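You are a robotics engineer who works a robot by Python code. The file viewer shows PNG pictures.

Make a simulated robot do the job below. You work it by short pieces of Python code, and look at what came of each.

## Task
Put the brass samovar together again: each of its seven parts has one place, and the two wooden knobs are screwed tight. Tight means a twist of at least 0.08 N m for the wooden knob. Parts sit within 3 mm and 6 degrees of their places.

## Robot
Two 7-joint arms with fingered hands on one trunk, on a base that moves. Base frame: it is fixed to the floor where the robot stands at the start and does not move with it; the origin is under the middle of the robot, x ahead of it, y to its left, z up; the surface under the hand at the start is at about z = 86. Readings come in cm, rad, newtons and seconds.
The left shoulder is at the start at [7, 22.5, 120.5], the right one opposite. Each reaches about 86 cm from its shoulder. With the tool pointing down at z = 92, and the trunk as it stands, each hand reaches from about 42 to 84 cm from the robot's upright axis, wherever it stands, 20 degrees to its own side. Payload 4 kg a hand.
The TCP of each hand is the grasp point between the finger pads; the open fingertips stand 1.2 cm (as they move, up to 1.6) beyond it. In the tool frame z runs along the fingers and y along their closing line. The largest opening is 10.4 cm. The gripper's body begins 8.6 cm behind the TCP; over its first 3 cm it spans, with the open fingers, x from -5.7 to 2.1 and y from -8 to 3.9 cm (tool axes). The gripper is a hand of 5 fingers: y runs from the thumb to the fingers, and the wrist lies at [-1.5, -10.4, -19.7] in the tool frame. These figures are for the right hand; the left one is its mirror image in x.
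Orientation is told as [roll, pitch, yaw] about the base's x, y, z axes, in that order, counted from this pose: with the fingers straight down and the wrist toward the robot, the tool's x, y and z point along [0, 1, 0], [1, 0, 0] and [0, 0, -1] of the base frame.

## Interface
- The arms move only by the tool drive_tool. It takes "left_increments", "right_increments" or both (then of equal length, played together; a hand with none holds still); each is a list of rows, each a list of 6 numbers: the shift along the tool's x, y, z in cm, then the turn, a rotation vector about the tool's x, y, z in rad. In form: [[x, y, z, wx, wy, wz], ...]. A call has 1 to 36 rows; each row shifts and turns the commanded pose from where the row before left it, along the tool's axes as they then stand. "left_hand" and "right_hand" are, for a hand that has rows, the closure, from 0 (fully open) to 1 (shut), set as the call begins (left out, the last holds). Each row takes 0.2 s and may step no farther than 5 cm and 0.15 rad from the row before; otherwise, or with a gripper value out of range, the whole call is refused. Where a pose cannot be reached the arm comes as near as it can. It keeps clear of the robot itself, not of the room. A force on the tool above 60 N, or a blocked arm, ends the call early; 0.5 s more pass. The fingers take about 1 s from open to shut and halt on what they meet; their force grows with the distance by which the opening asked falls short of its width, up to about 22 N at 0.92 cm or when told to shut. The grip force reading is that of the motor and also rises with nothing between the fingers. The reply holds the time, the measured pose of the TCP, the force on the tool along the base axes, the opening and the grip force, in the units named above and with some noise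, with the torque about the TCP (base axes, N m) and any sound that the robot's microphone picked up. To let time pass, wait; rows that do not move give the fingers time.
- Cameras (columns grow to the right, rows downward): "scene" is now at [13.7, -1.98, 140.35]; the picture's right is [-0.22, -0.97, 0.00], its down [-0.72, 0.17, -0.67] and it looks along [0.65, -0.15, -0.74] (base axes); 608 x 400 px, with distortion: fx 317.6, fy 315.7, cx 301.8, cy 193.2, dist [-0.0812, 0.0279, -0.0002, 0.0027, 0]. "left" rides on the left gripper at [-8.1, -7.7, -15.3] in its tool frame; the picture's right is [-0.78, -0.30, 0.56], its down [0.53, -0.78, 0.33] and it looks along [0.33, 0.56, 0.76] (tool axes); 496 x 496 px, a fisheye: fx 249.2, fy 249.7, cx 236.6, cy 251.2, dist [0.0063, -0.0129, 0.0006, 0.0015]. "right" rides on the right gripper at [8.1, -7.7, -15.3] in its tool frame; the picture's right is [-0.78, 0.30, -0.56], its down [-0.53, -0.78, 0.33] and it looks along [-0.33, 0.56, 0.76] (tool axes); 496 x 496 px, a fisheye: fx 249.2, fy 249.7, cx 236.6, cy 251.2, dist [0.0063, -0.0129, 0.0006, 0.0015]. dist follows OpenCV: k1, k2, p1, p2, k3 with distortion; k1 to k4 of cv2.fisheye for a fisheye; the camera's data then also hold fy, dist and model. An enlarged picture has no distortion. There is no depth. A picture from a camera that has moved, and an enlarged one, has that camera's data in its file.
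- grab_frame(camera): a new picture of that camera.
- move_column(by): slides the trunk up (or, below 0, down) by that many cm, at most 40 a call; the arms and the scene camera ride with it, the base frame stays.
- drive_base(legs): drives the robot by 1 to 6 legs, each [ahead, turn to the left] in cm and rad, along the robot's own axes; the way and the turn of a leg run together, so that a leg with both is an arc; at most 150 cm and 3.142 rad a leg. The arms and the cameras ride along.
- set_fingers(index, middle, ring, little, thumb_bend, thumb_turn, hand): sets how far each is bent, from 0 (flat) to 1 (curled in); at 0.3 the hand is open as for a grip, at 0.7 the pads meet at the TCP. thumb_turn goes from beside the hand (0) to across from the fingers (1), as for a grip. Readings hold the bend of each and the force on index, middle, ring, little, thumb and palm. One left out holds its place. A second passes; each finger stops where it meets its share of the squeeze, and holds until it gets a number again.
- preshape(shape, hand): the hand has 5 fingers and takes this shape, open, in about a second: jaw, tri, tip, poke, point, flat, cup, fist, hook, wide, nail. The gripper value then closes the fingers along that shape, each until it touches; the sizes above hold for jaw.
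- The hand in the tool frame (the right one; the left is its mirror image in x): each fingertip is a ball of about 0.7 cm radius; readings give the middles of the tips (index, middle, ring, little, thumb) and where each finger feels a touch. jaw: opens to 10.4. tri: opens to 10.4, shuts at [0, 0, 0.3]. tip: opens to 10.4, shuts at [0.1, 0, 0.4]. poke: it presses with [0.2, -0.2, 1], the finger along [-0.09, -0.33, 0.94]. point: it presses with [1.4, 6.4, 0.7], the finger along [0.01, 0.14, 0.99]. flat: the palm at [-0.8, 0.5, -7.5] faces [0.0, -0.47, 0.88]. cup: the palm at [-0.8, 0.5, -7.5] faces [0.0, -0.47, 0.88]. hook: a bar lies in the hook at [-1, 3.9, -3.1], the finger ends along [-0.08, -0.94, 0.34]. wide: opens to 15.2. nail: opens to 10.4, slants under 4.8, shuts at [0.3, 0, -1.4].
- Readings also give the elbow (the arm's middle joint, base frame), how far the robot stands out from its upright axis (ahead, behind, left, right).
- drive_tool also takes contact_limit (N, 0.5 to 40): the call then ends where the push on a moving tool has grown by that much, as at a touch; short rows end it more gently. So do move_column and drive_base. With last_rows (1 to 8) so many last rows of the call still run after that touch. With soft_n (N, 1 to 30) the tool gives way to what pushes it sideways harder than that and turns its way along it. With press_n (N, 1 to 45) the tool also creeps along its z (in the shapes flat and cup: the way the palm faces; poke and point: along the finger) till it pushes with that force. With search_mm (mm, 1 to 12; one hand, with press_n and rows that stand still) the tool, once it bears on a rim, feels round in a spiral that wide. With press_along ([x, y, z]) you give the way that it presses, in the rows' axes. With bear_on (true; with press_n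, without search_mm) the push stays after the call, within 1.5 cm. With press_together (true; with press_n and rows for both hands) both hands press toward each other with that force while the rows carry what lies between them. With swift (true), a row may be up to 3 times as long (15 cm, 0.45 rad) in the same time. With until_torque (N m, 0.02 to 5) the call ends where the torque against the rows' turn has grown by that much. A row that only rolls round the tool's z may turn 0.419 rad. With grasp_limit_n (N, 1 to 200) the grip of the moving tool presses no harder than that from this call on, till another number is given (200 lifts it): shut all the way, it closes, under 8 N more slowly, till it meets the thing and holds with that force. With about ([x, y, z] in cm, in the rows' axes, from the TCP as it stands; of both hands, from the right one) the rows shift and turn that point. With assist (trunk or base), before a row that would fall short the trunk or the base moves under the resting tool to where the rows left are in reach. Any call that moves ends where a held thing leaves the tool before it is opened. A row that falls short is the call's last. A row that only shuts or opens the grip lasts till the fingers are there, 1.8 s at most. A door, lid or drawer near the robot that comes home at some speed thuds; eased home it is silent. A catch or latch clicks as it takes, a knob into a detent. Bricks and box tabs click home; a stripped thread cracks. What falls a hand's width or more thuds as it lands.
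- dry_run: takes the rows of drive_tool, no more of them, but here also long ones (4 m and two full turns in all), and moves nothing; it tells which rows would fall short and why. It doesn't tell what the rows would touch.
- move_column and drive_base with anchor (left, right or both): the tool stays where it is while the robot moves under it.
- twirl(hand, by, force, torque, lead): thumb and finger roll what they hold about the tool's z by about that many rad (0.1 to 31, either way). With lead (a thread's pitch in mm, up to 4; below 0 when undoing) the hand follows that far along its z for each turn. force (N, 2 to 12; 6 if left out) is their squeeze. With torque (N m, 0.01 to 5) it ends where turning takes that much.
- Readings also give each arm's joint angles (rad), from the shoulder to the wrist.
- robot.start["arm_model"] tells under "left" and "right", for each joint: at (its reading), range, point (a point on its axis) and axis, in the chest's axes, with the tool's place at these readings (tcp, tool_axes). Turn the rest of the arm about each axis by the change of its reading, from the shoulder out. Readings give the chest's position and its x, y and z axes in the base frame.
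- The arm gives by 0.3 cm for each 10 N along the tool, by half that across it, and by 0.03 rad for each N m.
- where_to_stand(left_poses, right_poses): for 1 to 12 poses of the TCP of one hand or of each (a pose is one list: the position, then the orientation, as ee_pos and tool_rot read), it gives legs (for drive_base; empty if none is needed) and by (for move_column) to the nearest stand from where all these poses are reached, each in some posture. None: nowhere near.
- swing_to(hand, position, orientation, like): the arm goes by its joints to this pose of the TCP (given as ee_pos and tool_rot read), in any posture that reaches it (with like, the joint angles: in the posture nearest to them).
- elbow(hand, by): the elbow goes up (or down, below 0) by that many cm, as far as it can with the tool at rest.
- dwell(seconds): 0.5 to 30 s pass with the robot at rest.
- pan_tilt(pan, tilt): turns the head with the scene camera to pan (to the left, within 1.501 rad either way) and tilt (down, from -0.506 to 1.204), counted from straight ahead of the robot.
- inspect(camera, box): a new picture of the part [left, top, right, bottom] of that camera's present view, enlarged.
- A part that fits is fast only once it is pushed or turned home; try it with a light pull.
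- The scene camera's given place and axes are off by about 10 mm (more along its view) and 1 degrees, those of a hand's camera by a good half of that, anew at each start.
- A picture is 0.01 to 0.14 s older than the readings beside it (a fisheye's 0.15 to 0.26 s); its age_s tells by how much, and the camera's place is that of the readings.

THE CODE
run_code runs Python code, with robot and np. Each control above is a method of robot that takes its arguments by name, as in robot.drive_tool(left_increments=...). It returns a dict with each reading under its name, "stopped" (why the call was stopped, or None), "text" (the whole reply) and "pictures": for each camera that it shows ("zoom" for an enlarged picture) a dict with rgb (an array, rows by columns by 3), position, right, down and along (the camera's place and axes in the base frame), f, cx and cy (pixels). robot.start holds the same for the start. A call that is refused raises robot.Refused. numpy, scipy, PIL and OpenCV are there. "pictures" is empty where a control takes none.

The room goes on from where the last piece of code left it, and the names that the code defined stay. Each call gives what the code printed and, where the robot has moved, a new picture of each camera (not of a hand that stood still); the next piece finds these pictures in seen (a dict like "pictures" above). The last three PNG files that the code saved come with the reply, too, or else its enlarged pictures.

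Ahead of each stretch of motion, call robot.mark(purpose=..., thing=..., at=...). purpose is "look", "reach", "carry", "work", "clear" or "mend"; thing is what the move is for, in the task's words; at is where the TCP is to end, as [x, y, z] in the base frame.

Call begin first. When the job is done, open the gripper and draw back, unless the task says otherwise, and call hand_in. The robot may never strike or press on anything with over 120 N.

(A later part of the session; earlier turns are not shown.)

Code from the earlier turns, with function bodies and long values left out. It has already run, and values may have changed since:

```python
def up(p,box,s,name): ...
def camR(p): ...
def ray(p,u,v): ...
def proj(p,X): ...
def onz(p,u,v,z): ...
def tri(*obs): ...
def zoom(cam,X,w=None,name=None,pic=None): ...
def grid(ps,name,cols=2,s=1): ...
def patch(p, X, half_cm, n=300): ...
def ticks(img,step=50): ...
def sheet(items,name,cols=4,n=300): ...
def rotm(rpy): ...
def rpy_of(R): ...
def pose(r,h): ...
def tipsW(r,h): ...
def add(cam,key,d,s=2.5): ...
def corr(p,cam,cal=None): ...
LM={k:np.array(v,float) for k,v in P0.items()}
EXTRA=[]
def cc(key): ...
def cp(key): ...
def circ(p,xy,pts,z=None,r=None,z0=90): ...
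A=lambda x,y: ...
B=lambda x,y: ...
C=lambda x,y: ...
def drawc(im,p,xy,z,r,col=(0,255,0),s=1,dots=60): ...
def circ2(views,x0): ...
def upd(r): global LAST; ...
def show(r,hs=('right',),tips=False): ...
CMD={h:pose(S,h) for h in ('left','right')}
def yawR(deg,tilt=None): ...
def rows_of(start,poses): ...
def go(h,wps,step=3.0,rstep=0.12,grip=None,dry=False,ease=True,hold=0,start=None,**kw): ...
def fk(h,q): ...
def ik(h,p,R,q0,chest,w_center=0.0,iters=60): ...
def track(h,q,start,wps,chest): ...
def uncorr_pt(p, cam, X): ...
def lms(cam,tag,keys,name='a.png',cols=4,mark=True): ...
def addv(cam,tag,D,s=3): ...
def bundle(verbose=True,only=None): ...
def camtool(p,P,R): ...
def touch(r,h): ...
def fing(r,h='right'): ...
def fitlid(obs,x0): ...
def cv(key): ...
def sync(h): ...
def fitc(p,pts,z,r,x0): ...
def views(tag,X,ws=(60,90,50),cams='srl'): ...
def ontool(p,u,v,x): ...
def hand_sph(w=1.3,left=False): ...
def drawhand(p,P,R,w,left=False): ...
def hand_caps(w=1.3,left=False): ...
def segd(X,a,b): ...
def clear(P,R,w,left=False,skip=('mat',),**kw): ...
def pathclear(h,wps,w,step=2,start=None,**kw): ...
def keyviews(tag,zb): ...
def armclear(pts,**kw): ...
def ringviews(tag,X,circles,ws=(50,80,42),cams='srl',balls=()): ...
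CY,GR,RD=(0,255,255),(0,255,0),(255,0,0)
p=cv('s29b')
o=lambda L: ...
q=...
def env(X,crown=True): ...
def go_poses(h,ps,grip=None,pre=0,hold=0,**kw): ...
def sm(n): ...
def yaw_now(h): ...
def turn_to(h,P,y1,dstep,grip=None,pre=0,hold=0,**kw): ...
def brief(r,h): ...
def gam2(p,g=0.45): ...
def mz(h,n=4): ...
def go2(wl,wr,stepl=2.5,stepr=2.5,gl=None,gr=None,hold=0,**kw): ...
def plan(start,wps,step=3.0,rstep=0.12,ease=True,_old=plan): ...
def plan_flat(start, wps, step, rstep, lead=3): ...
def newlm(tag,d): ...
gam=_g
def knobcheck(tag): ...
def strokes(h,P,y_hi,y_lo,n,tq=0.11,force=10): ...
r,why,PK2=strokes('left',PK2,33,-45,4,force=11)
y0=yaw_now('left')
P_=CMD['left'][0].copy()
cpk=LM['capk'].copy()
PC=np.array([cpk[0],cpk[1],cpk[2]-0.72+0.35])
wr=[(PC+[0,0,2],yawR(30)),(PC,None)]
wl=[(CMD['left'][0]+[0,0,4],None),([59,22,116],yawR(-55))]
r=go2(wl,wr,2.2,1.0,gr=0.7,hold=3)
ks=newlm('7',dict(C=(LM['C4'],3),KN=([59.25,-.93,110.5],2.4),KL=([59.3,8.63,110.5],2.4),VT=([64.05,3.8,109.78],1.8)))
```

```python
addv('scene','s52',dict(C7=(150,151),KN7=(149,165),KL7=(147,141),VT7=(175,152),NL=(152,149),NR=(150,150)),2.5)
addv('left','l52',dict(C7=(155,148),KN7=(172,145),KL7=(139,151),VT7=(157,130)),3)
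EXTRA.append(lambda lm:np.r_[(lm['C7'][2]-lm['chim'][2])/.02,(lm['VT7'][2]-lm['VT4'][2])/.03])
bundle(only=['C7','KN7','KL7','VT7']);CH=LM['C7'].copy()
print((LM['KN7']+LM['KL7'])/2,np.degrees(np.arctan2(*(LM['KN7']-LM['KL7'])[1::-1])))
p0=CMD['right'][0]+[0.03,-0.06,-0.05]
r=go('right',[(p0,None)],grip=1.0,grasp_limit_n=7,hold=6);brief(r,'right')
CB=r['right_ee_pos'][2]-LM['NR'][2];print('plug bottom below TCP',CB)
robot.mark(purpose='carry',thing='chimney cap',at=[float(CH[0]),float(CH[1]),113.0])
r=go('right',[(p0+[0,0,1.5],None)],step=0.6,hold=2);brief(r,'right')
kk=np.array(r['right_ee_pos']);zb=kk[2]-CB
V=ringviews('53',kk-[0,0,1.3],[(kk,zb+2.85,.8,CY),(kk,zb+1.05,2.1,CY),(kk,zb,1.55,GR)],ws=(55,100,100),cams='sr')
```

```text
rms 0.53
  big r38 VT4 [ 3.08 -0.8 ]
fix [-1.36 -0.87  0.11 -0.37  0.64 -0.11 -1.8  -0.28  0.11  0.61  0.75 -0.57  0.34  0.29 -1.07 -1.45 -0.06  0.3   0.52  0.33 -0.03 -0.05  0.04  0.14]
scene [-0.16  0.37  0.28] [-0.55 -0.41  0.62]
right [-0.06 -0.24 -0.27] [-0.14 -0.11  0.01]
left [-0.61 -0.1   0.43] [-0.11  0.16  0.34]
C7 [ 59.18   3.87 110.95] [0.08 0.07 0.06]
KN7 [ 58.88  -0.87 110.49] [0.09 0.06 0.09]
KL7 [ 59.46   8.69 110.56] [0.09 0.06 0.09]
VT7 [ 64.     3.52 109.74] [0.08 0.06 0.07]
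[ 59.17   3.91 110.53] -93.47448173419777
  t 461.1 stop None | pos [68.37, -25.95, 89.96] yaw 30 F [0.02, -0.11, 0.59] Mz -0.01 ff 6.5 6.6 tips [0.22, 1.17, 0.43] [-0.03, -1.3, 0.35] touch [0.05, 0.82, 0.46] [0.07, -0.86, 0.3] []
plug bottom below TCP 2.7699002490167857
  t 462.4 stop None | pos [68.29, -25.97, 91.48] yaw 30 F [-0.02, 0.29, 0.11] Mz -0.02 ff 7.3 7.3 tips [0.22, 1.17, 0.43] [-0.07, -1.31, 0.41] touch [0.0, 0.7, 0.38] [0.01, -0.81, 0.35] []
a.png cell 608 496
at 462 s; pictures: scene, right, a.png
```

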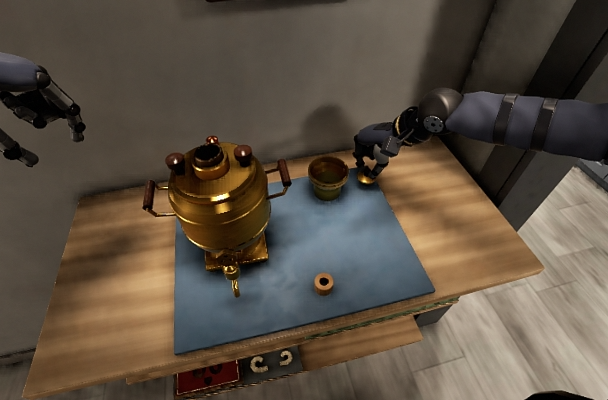

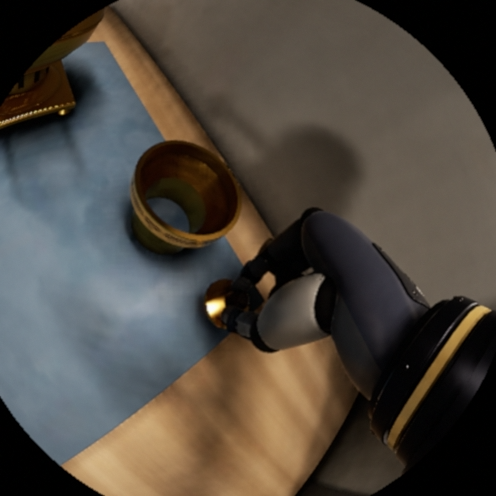

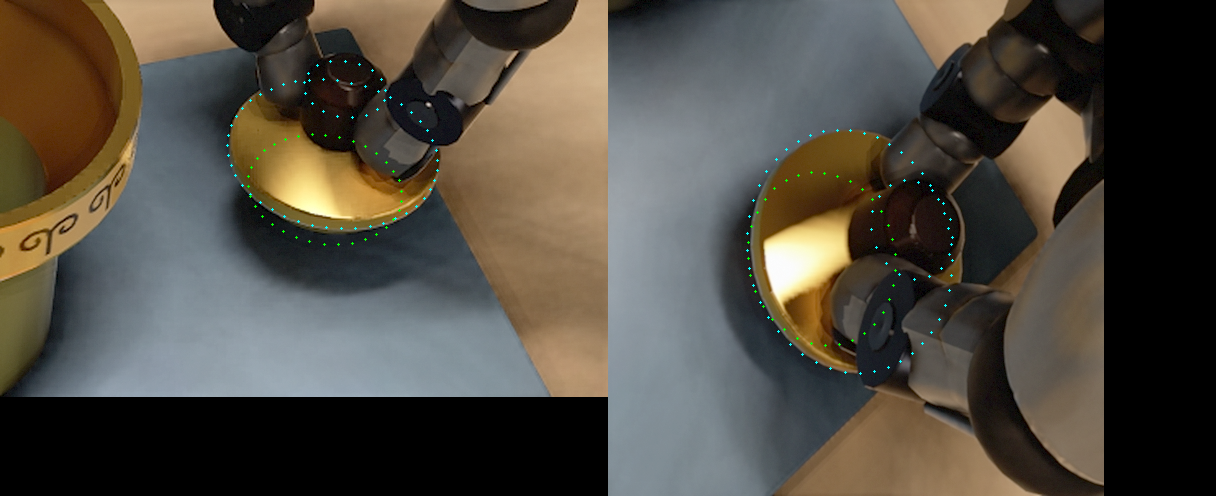

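```python
wr=[([67.5,-25,97],None),([63.5,-16,111],None),([60,-3,115.8],None),([CH[0],CH[1]+.05,114.4],None)]
pc=pathclear('right',wr,1.3);print(pc);assert min(v[0] for v in pc.values())>1
r=go_poses('right',plan_flat(CMD['right'],wr,2.6,.12),hold=3);brief(r,'right')
zb=r['right_ee_pos'][2]-CB
V=ringviews('54',CH+[0,0,1.2],[(CH,zb+2.85,.8,RD),(CH,zb+1.05,2.1,GR),(CH,CH[2]+.05,1.85,CY)],ws=(70,110,65))
```

```text
{'crown': (2.57, [0.3, 3.2, -3.3], [68.3, -26.1, 91.8]), 'body': (2.15, [0.0, -1.3, 0.3], [59.2, 3.9, 114.4])}
  t 467.3 stop None | pos [58.99, 4.09, 114.25] yaw 30 F [0.22, -0.19, -0.55] Mz -0.02 ff 7.1 7.1 tips [0.22, 1.17, 0.43] [-0.07, -1.31, 0.41] touch [0.0, 0.71, 0.46] [0.0, -0.8, 0.34] []
a.png cell 608 496
at 467 s; pictures: scene, right, a.png
```

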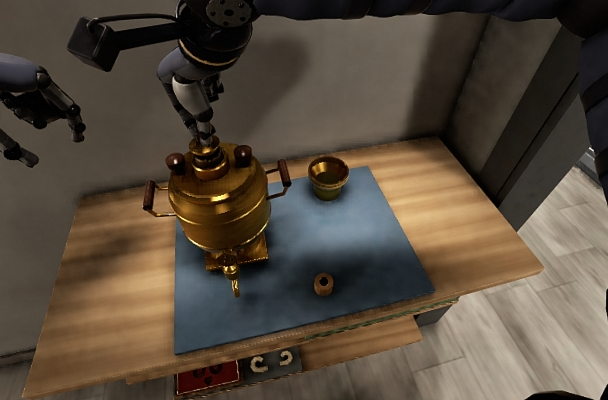

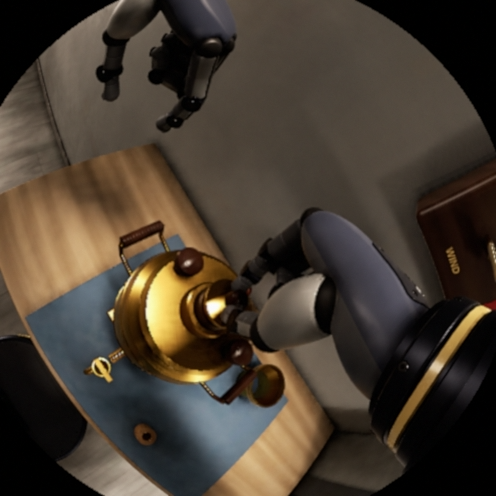

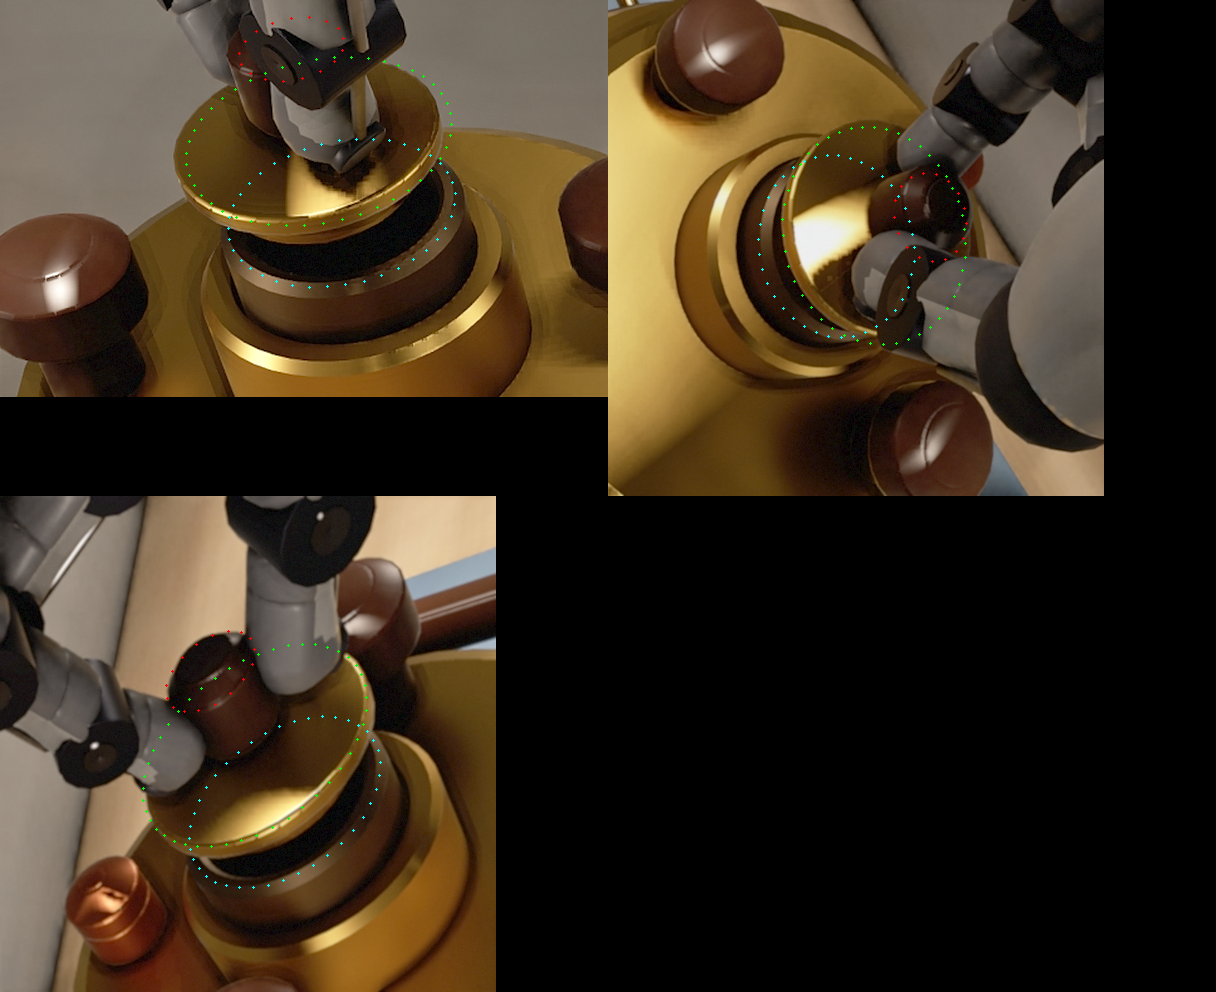

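```python
p0=CMD['right'][0]+[0.04,-0.19,0]
r=go('right',[(p0-[0,0,.25],None),(p0-[0,0,1.8],None)],step=0.14,ease=False,contact_limit=3);brief(r,'right')
zb=CH[2]+.05-.72
V=ringviews('55',CH+[0,0,.6],[(CH,zb+2.85,.8,RD),(CH,zb+1.05,2.1,GR)],ws=(70,110,65))
```

```text
t 470.7 stop stopped in row 14 (right hand): the force on the tool changed by as much as was asked; the | pos [59.25, 4.07, 112.94] yaw 30 F [1.1, -0.2, 1.7] Mz -0.01 ff 7.4 7.5 tips [0.22, 1.17, 0.43] [-0.07, -1.31, 0.41] touch [0.09, 0.8, 0.39] [-0.03, -0.82, 0.37] []
a.png cell 608 496
at 471 s; pictures: scene, right, a.png
```

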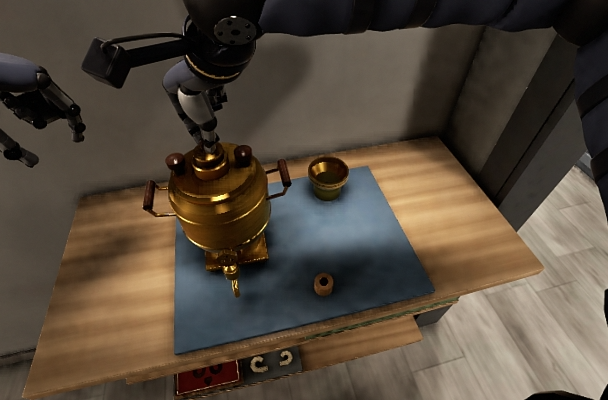

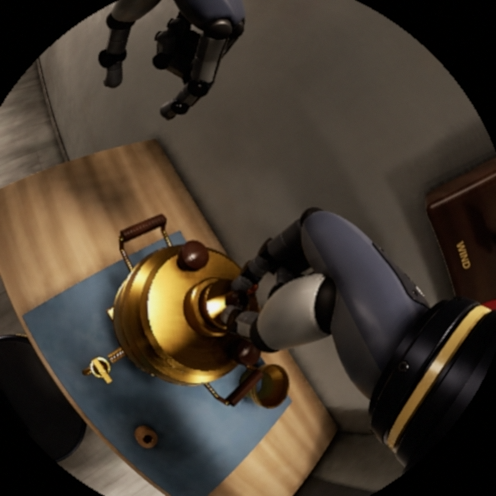

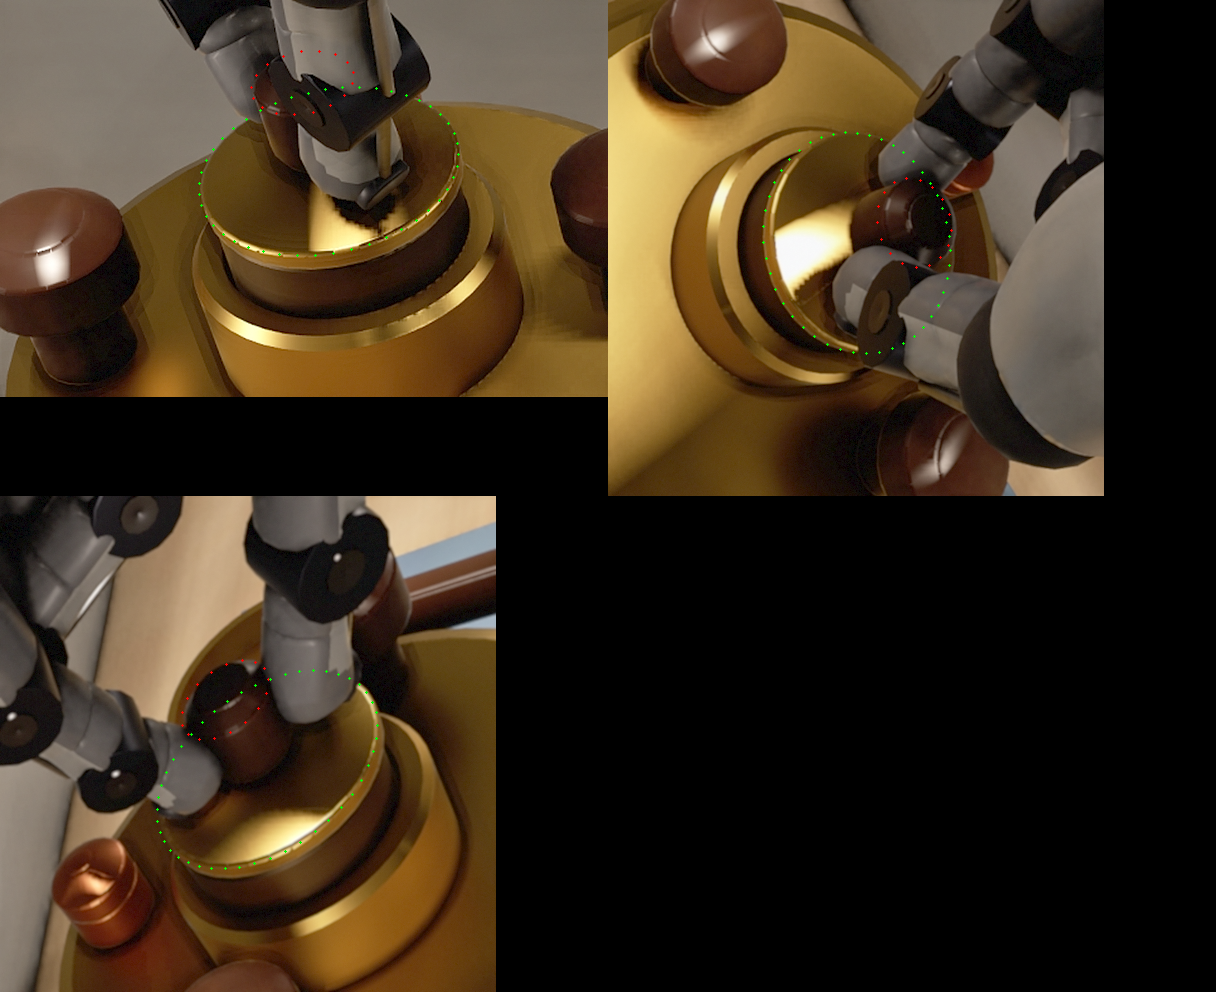

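```python
robot.mark(purpose='work',thing='chimney cap',at=[59.2,3.95,112.9])
r=upd(robot.drive_tool(right_increments=[[0]*6]*4,press_n=5));brief(r,'right')
sync('right')
robot.mark(purpose='clear',thing='chimney cap',at=[59.2,3.9,117])
r=go_poses('right',[(CMD['right'][0]+[0,0,.15],CMD['right'][1])],grip=0.66,hold=2);brief(r,'right')
CMD['right']=(np.array(r['right_ee_pos']),yawR(30))
cr=LM['crown'].copy();PCR=np.array([cr[0],cr[1],93.15])
robot.mark(purpose='reach',thing='crown',at=[float(a) for a in PCR])
wr=[(CMD['right'][0]+[0,0,3.5],None),([62,-9,115],None),([66.5,-16.5,104],None),([cr[0],cr[1],98.5],None)]
pc=pathclear('right',wr[1:],2.6,start=(wr[0][0],yawR(30)));print(pc);assert min(v[0] for v in pc.values())>1
r=go_poses('right',plan_flat(CMD['right'],wr,2.8,.12));brief(r,'right')
r=upd(robot.preshape(shape='tri',hand='right'));show(r,tips=True)
V=ringviews('56',cr-[0,0,3],[(cr,93.8,4.21,CY),(cr,87.2,2.66,GR),(cr,92.5,4.22,RD)],ws=(80,150,100),cams='sr')
p=zoom('scene',CH+[0,0,.3],80,'s57');q=zoom('left',CH,70,'l57');grid([gam(p,.6),gam(q,.6)],'b.png',2)
```

```text
t 471.6 stop None | pos [59.25, 4.08, 112.89] yaw 30 F [0.08, -0.57, 3.21] Mz 0.01 ff 7.6 7.6 tips [0.22, 1.17, 0.43] [-0.07, -1.31, 0.41] touch [0.01, 0.67, 0.44] [0.02, -0.78, 0.27] []
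  t 472.7 stop None | pos [59.07, 3.9, 112.71] yaw 30 F [0.38, 0.06, 0.16] Mz 0.0 ff 0.1 0.0 tips [-0.02, 2.38, 0.41] [0.02, -2.47, 0.31] touch None None []
{}
Traceback (most recent call last):
  File "code104", line 11, in <module>
    pc=pathclear('right',wr[1:],2.6,start=(wr[0][0],yawR(30)));print(pc);assert min(v[0] for v in pc.values())>1
                                                                                ~~~^^^^^^^^^^^^^^^^^^^^^^^^^^^
ValueError: min() iterable argument is empty
at 473 s; pictures: scene, right
```

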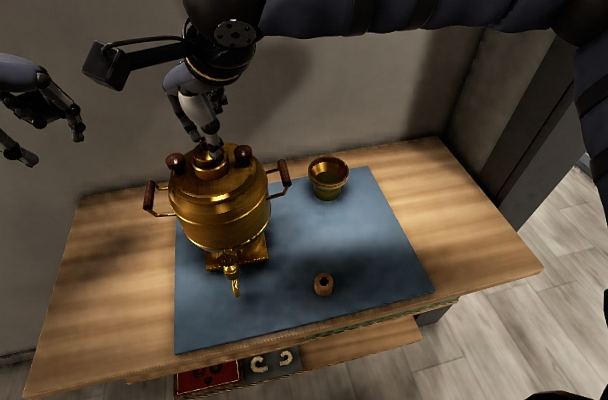

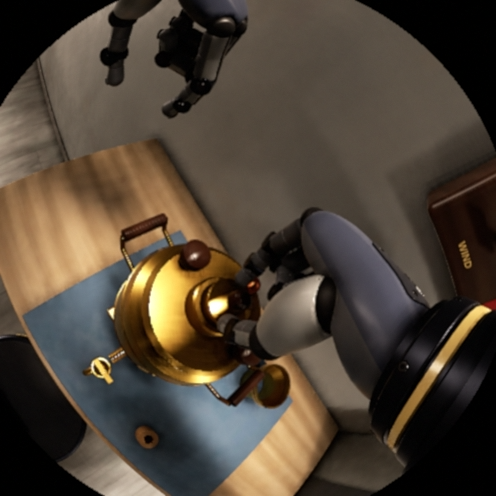

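```python
r=go_poses('right',plan_flat(CMD['right'],wr,2.8,.12));brief(r,'right')
r=upd(robot.preshape(shape='tri',hand='right'));show(r,tips=True)
V=ringviews('56',cr-[0,0,3],[(cr,93.8,4.21,CY),(cr,87.2,2.66,GR),(cr,92.5,4.22,RD)],ws=(80,150,100),cams='sr')
p=zoom('scene',CH+[0,0,.3],80,'s57');q=zoom('left',CH,70,'l57');grid([gam(p,.6),gam(q,.6)],'b.png',2)
```

```text
t 476.5 stop None | pos [68.52, -17.23, 98.65] yaw 30 F [0.1, -0.2, -0.1] Mz -0.01 ff 0.0 0.0 tips [-0.02, 2.5, 0.38] [0.02, -2.62, 0.28] touch None None []
stopped: None t 477.4
right pos [68.51, -17.21, 98.69] rot [-0.002, 0.0, 0.524] F [0.3, 0.2, 1.1] M [-0.02, 0.04, 0.0] open 9.91 ff [0.1, 0.1, 0.0, 0.0, 0.0, 0.1]
  tips [[0.75, 5.8, 0.27], [-0.91, 5.26, 0.42], [-2.41, -0.68, -5.51], [-3.64, -0.82, -6.19], [-0.03, -5.8, 0.23]] elbow [39.69, -46.84, 122.3] q [1.662, 0.876, -1.754, 1.787, 1.3, -0.862, 0.51]
a.png cell 608 496
b.png cell 608 496
at 477 s; pictures: scene, right, a.png, b.png
```

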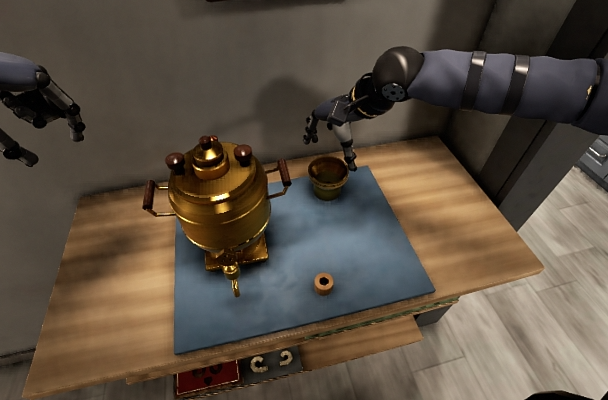

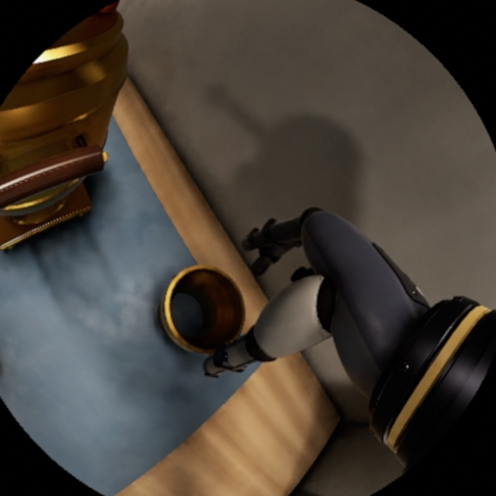

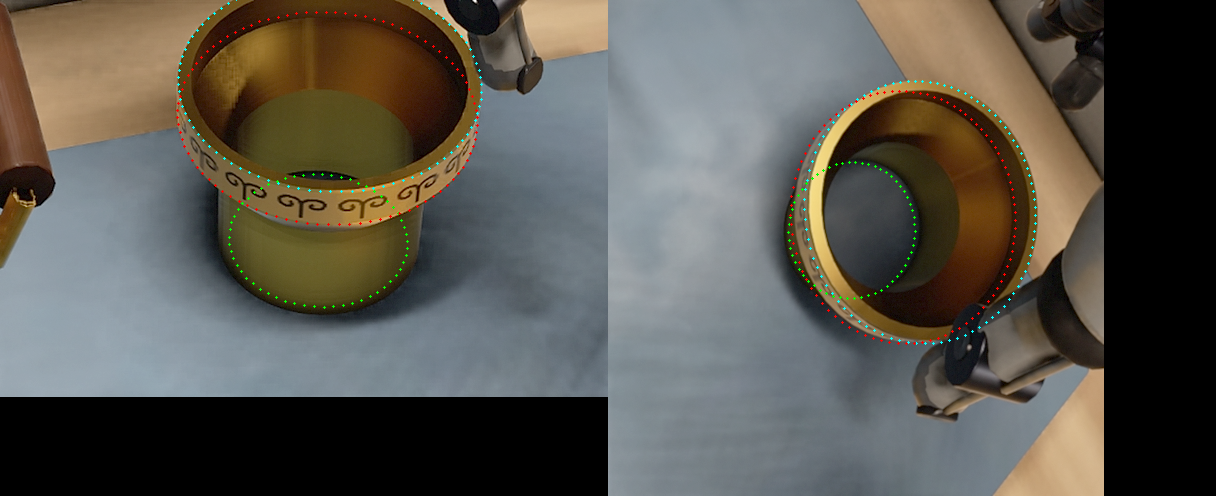

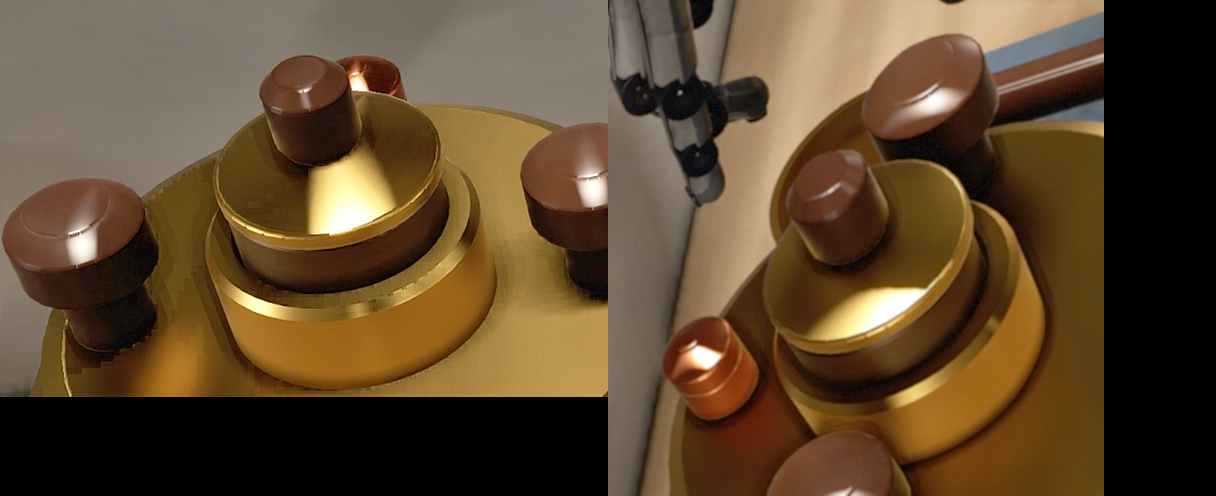

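```python
tg=np.array([cr[0]-.04,cr[1]-.02,93.05])
r=go('right',[(tg+[0,0,2.5],None),(tg,None)],step=1.0,grip=0.0,hold=2,contact_limit=4);brief(r,'right');print(tipsW(r,'right')[[0,1,4]])
if not r['stopped']:
    r=go_poses('right',[CMD['right']],grip=1.0,grasp_limit_n=200,hold=5);show(r);fing(r)
    CRB=r['right_ee_pos'][2]-LM['NR'][2];print('crown bottom below TCP',CRB)
    V=ringviews('58',cr-[0,0,3],[(cr,93.8,4.21,CY),(cr,87.2,2.99,GR),(cr,92.5,4.22,RD)],ws=(80,190,100),cams='sr')
```

```text
t 480.1 stop None | pos [68.52, -17.24, 92.95] yaw 30 F [0.11, 0.34, 0.37] Mz -0.01 ff 0.0 0.0 tips [0.75, 5.6, 0.44] [0.0, -5.89, 0.23] touch None None []
[[ 72.99 -13.79  92.5 ]
 [ 74.07 -15.06  92.55]
 [ 63.42 -20.19  92.73]]
stopped: None t 482.2
right pos [68.53, -17.41, 93.21] rot [-0.002, 0.001, 0.524] F [0.4, -0.3, 0.8] M [0.03, 0.01, -0.01] open 8.12 ff [6.4, 12.5, 0.0, 0.0, 19.2, 0.0]
  | left_mean force: [-0.13, 0.16, -0.01]
  | right_mean force: [0.04, -0.19, 0.24]
  | right_touch: [[0.79, 4.11, -0.04], [-0.76, 4.01, 0.43], -, -, [0.06, -4.09, 0.32]]
  | right joints allow a turn about the tool's z of: [2.793, -2.967]
   tips [[0.94, 4.66, 0.58], [-0.89, 4.37, 0.43], [0.01, -4.51, 0.41]] ff [6.4, 12.5, 0.0, 0.0, 19.2, 0.0] touch [[0.79, 4.11, -0.04], [-0.76, 4.01, 0.43], None, None, [0.06, -4.09, 0.32]] meanF [0.04, -0.19, 0.24] M [0.03, 0.01, -0.01]
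crown bottom below TCP 6.019900249016786
a.png cell 608 496
at 482 s; pictures: scene, right, a.png
```

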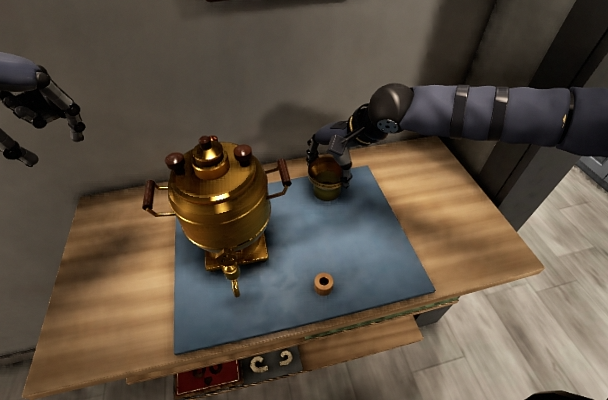

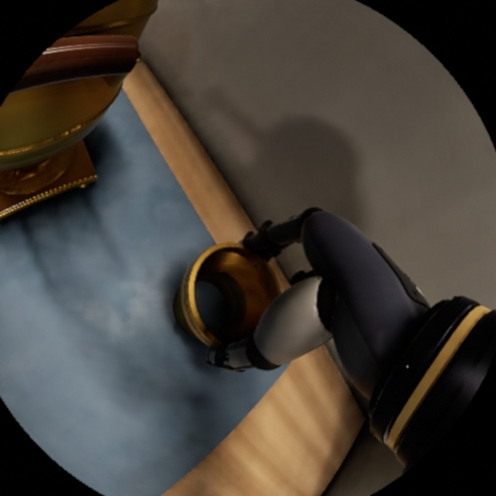

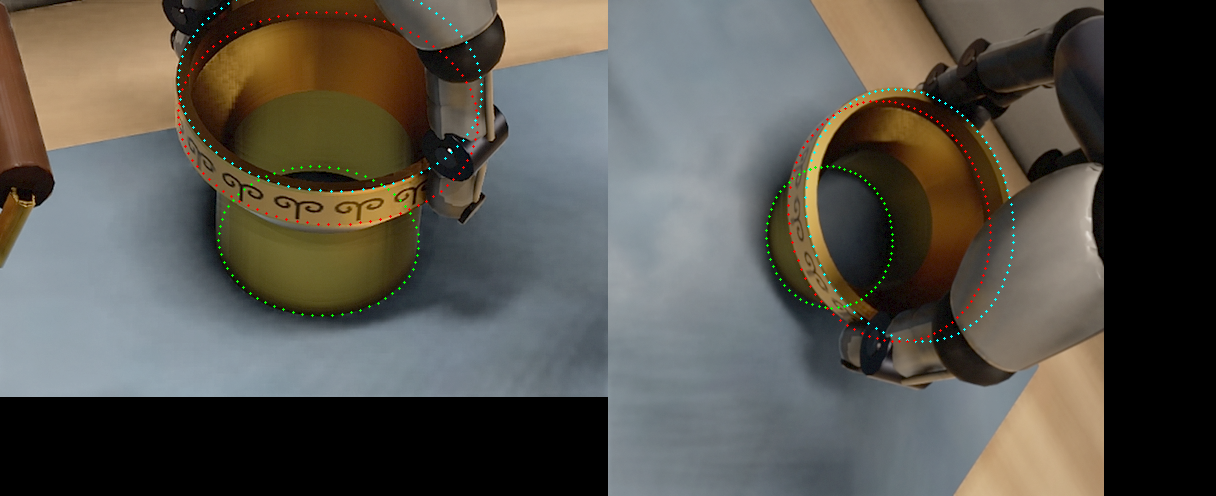

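```python
robot.mark(purpose='carry',thing='crown',at=[float(CH[0]),float(CH[1]),114.0])
r=go('right',[(CMD['right'][0]+[0,0,1.1],None)],step=0.4,hold=3);show(r);fing(r)
a=zoom('right',cr-[0,0,2],170,'r59a');sa=zoom('scene',cr-[0,0,2],80,'s59a')
r=upd(robot.dwell(seconds=1.0));fing(r)
b=zoom('right',cr-[0,0,2],170,'r59b');zoom('scene',cr-[0,0,2],80,'s59b')
kk=np.array(r['right_ee_pos']);zb=kk[2]-CRB;ims=[]
for k in ('s59a','r59a','s59b','r59b'):
    p=cv(k);im=gam(p,.6).copy()
    drawc(im,p,kk,zb+6.6,4.21,CY);drawc(im,p,kk,zb,2.99,GR);ims.append(im)
grid(ims,'a.png',2)
```

```text
stopped: None t 483.9
right pos [68.54, -17.33, 94.3] rot [-0.002, 0.001, 0.524] F [0.4, 0.2, -0.9] M [-0.02, -0.02, 0.0] open 8.03 ff [6.6, 13.3, 0.0, 0.1, 20.0, 0.0]
  | left_mean force: [-0.2, -0.11, 0.17]
  | right_mean force: [-0.07, -0.32, -1.04]
  | right_touch: [[0.89, 4.07, -0.05], [-0.79, 4.07, 0.41], -, -, [0.12, -4.02, 0.26]]
  | right joints allow a turn about the tool's z of: [2.793, -2.967]
   tips [[0.94, 4.66, 0.58], [-0.89, 4.37, 0.43], [0.04, -4.58, 0.3]] ff [6.6, 13.3, 0.0, 0.1, 20.0, 0.0] touch [[0.89, 4.07, -0.05], [-0.79, 4.07, 0.41], None, None, [0.12, -4.02, 0.26]] meanF [-0.07, -0.32, -1.04] M [-0.02, -0.02, 0.0]
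   tips [[0.94, 4.66, 0.58], [-0.89, 4.37, 0.43], [0.04, -4.58, 0.3]] ff [6.5, 13.4, 0.0, 0.0, 20.0, 0.1] touch [[0.83, 4.08, 0.1], [-0.79, 3.94, 0.48], None, None, [0.04, -4.05, 0.34]] meanF [0.23, 0.05, -1.41] M [-0.01, 0.02, 0.01]
a.png cell 608 496
at 485 s; pictures: scene, right, a.png
```

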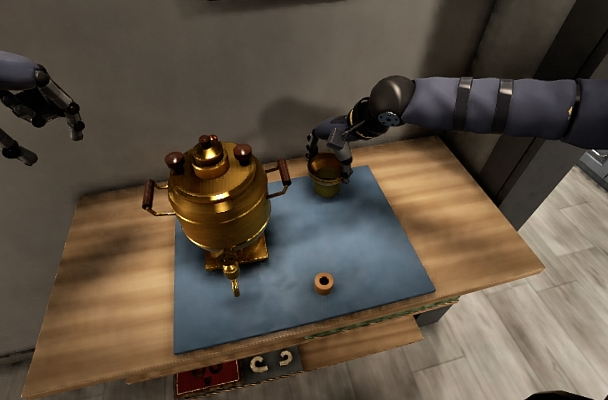

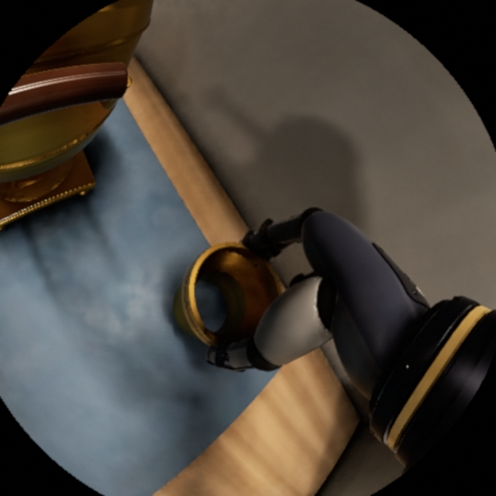

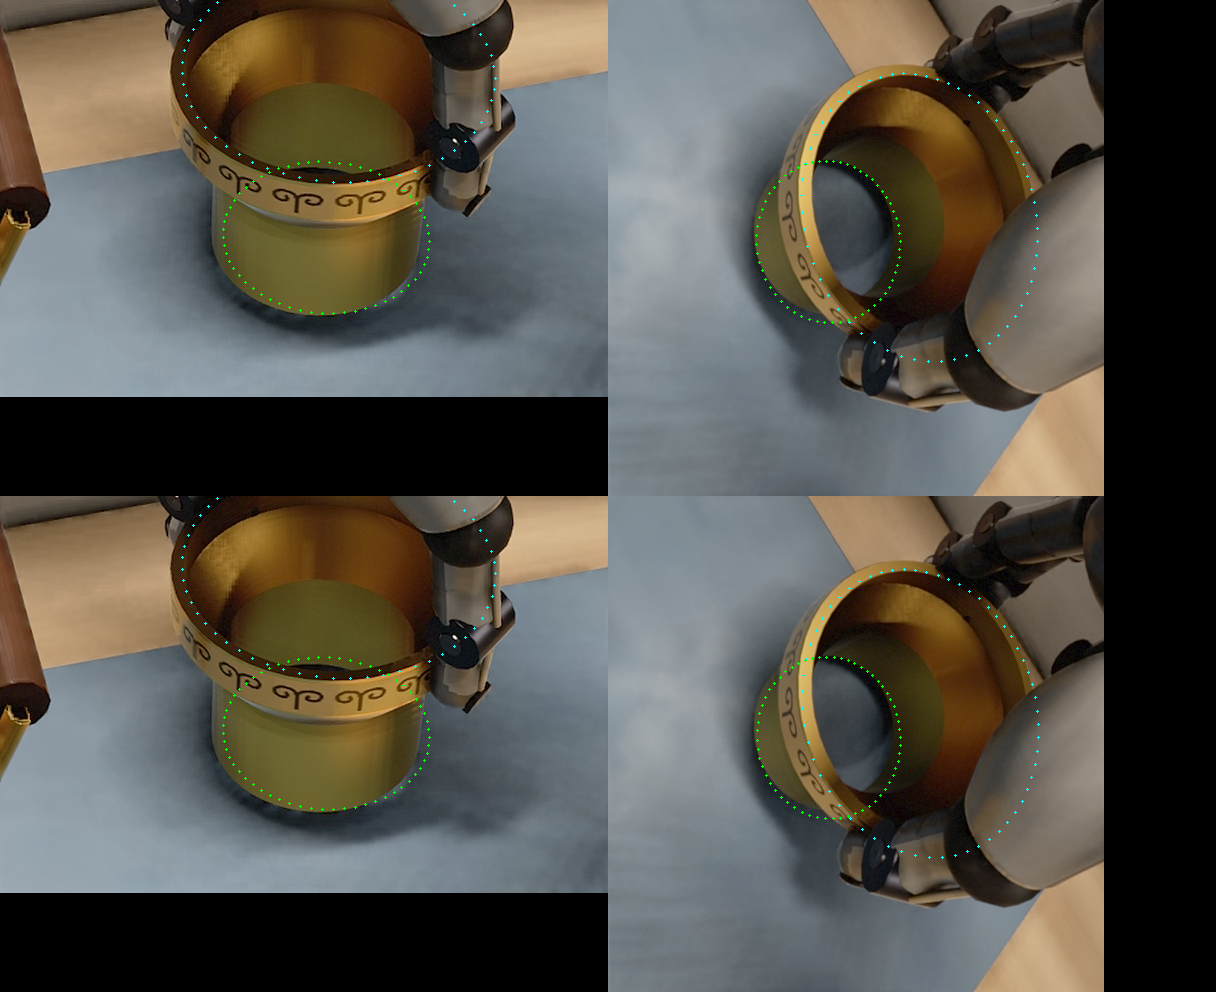

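```python
T0=np.array([CH[0]+.1,CH[1]-.25])
wr=[([67,-17,101],None),([62.8,-13.5,114],None),([60,-4,121],None),([T0[0],T0[1],120.6],None),([T0[0],T0[1],118.0],None)]
ps=plan_flat(CMD['right'],wr,2.2,.12);print(len(ps),robot.dry_run(right_increments=rows_of(CMD['right'],ps))['text'][:300])
pc=pathclear('right',wr,4.7,crown=False);print(pc)
pts=np.array([p for p,_ in ps]);print(np.c_[np.hypot(pts[:,0]-CH[0],pts[:,1]-CH[1]),pts[:,2]-CRB][8:].T)
```

```text
24 every row is in reach
right fingertips at the last pose, as now bent (base frame): [[62.9, 6.7, 117.4], [63.6, 5.1, 117.6], [60.2, 1.3, 124.5], [60.7, 0.2, 125.1], [55.5, 1.4, 117.7]]
{}
[[ 20.08  19.3   18.32  17.26  15.99  14.58  12.82  11.11   9.22   7.15   4.87   2.95   0.76   0.27   0.27   0.27]
 [103.16 105.   106.97 108.72 110.27 111.68 113.08 114.1  114.82 114.98 114.94 114.88 114.73 113.62 112.45 111.98]]
at 485 s; pictures: scene
```

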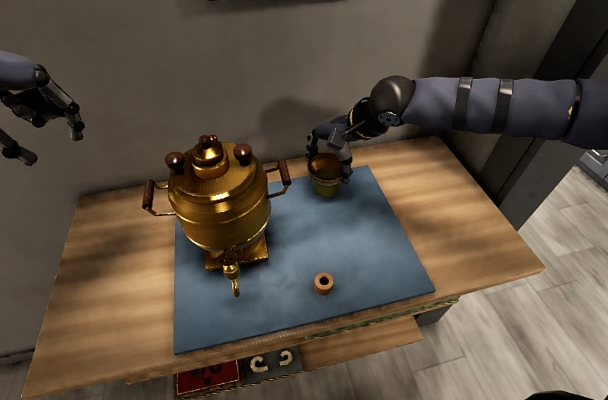

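```python
r=go_poses('right',ps,hold=3);show(r);fing(r)
zb=r['right_ee_pos'][2]-CRB;AXL=(LM['KN7']+LM['KL7'])/2
def crownviews(tag,zb):
    return ringviews(tag,np.array([CH[0],CH[1],zb+1.5]),[(AXL,zb+6.6,4.21,RD),(AXL,zb,2.99,GR),(AXL,107.93,2.6,CY)],ws=(130,170,110))
V=crownviews('60',zb)
```

```text
stopped: None t 490.3
right pos [59.35, 3.84, 118.01] rot [-0.002, 0.001, 0.524] F [-0.3, -0.4, -1.2] M [0.0, 0.0, 0.01] open 7.91 ff [6.2, 13.6, 0.0, 0.1, 19.3, 0.0]
  | left_mean force: [-0.46, -0.13, -0.04]
  | right_mean force: [0.13, -0.11, -1.55]
  | right_touch: [[0.81, 4.01, 0.0], [-0.71, 3.98, 0.37], -, -, [0.1, -3.98, 0.31]]
  | right joints allow a turn about the tool's z of: [2.094, -2.269]
   tips [[0.94, 4.66, 0.58], [-0.89, 4.37, 0.43], [0.04, -4.58, 0.3]] ff [6.2, 13.6, 0.0, 0.1, 19.3, 0.0] touch [[0.81, 4.01, 0.0], [-0.71, 3.98, 0.37], None, None, [0.1, -3.98, 0.31]] meanF [0.13, -0.11, -1.55] M [0.0, 0.0, 0.01]
a.png cell 608 496
at 490 s; pictures: scene, right, a.png
```

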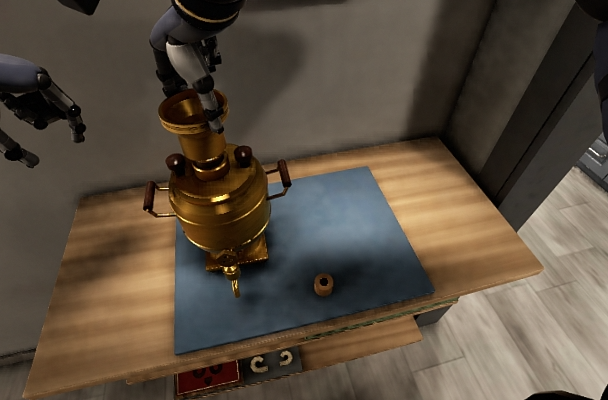

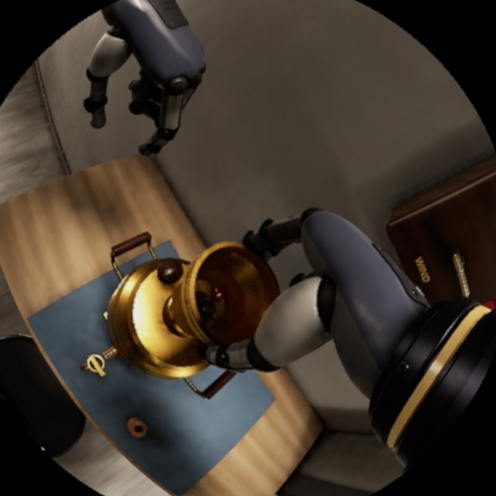

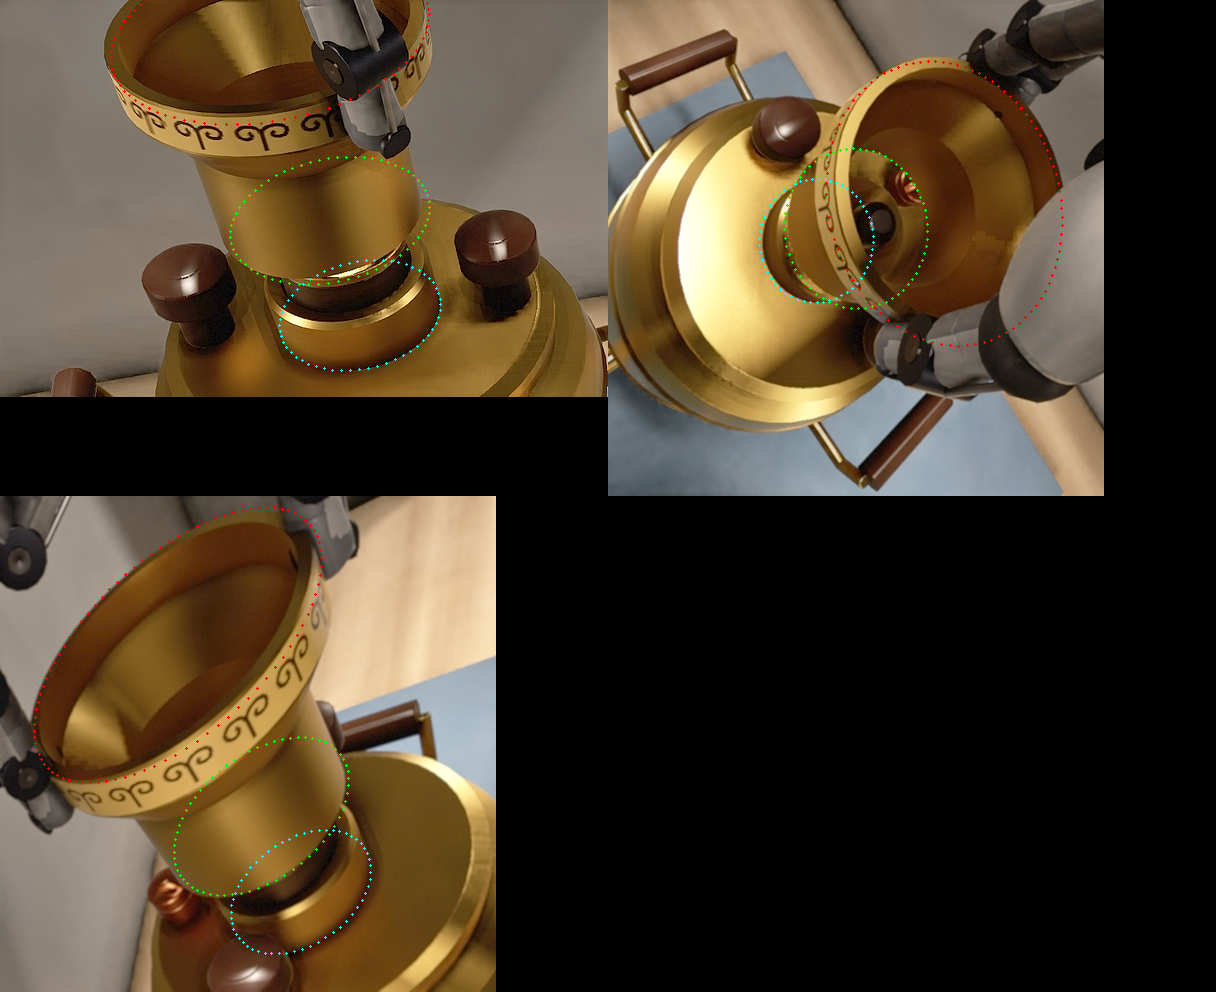

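```python
p0=CMD['right'][0]+[-0.06,-0.18,0]
r=go('right',[(p0-[0,0,.6],None),(p0-[0,0,4.5],None)],step=0.25,ease=False,contact_limit=3);brief(r,'right')
zb=r['right_ee_pos'][2]-CRB;print('bottom z',zb)
V=crownviews('61',zb)
```

```text
t 494.9 stop stopped in row 19 (right hand): the force on the tool changed by as much as was asked; the | pos [59.42, 3.62, 113.85] yaw 30 F [-0.5, 0.5, 0.4] Mz 0.02 ff 5.9 18.4 tips [0.79, 4.56, 0.6] [0.04, -4.58, 0.3] touch [0.85, 4.11, 0.06] [0.09, -4.02, 0.28] []
bottom z 107.83009975098321
a.png cell 608 496
at 495 s; pictures: scene, right, a.png
```

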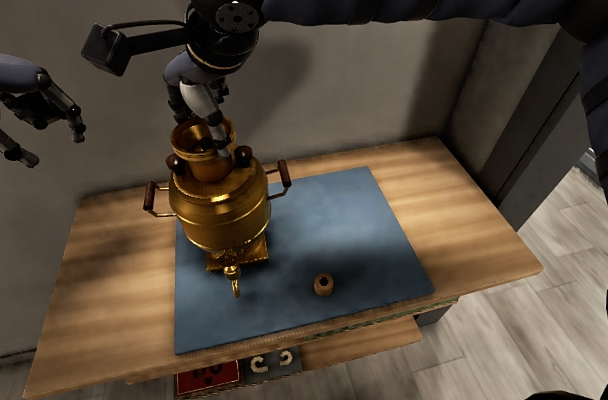

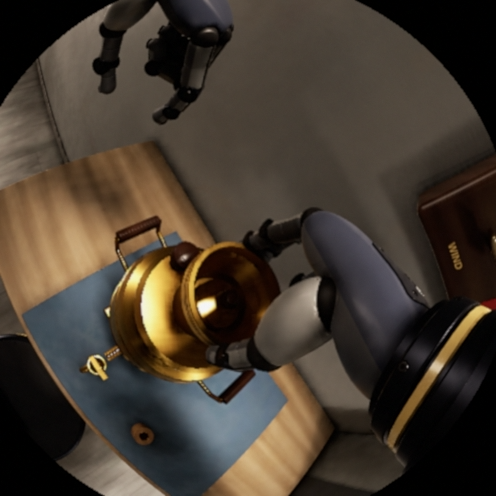

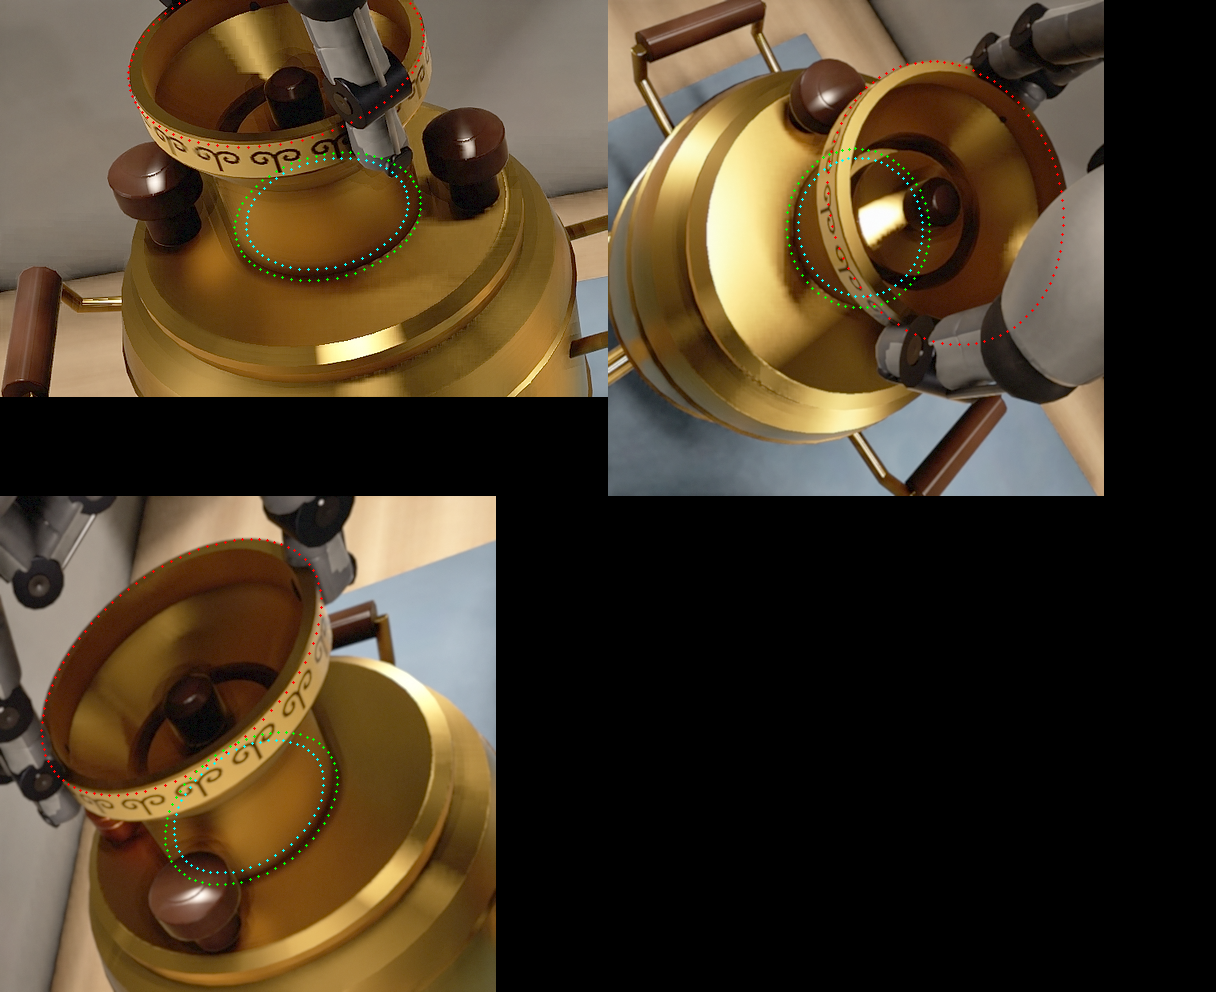

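```python
robot.mark(purpose='work',thing='crown',at=[59.35,3.65,113.75])
r=upd(robot.drive_tool(right_increments=[[0]*6]*6,press_n=12));show(r);fing(r)
```

```text
stopped: None t 496.2
right pos [59.39, 3.51, 113.78] rot [-0.003, -0.008, 0.518] F [0.9, 1.3, 11.6] M [0.01, -0.04, -0.07] open 7.69 ff [6.8, 14.5, 0.0, 0.1, 18.6, 0.0]
  | left_mean force: [0.05, 0.14, -0.11]
  | right_mean force: [-0.08, 0.4, 7.9]
  | right_touch: [[0.75, 4.08, 0.03], [-0.82, 4.06, 0.31], -, -, [0.12, -4.04, 0.25]]
  | right joints allow a turn about the tool's z of: [2.269, -2.618]
   tips [[0.79, 4.56, 0.6], [-0.9, 4.42, 0.33], [0.04, -4.58, 0.3]] ff [6.8, 14.5, 0.0, 0.1, 18.6, 0.0] touch [[0.75, 4.08, 0.03], [-0.82, 4.06, 0.31], None, None, [0.12, -4.04, 0.25]] meanF [-0.08, 0.4, 7.9] M [0.01, -0.04, -0.07]
at 496 s; pictures: scene
```

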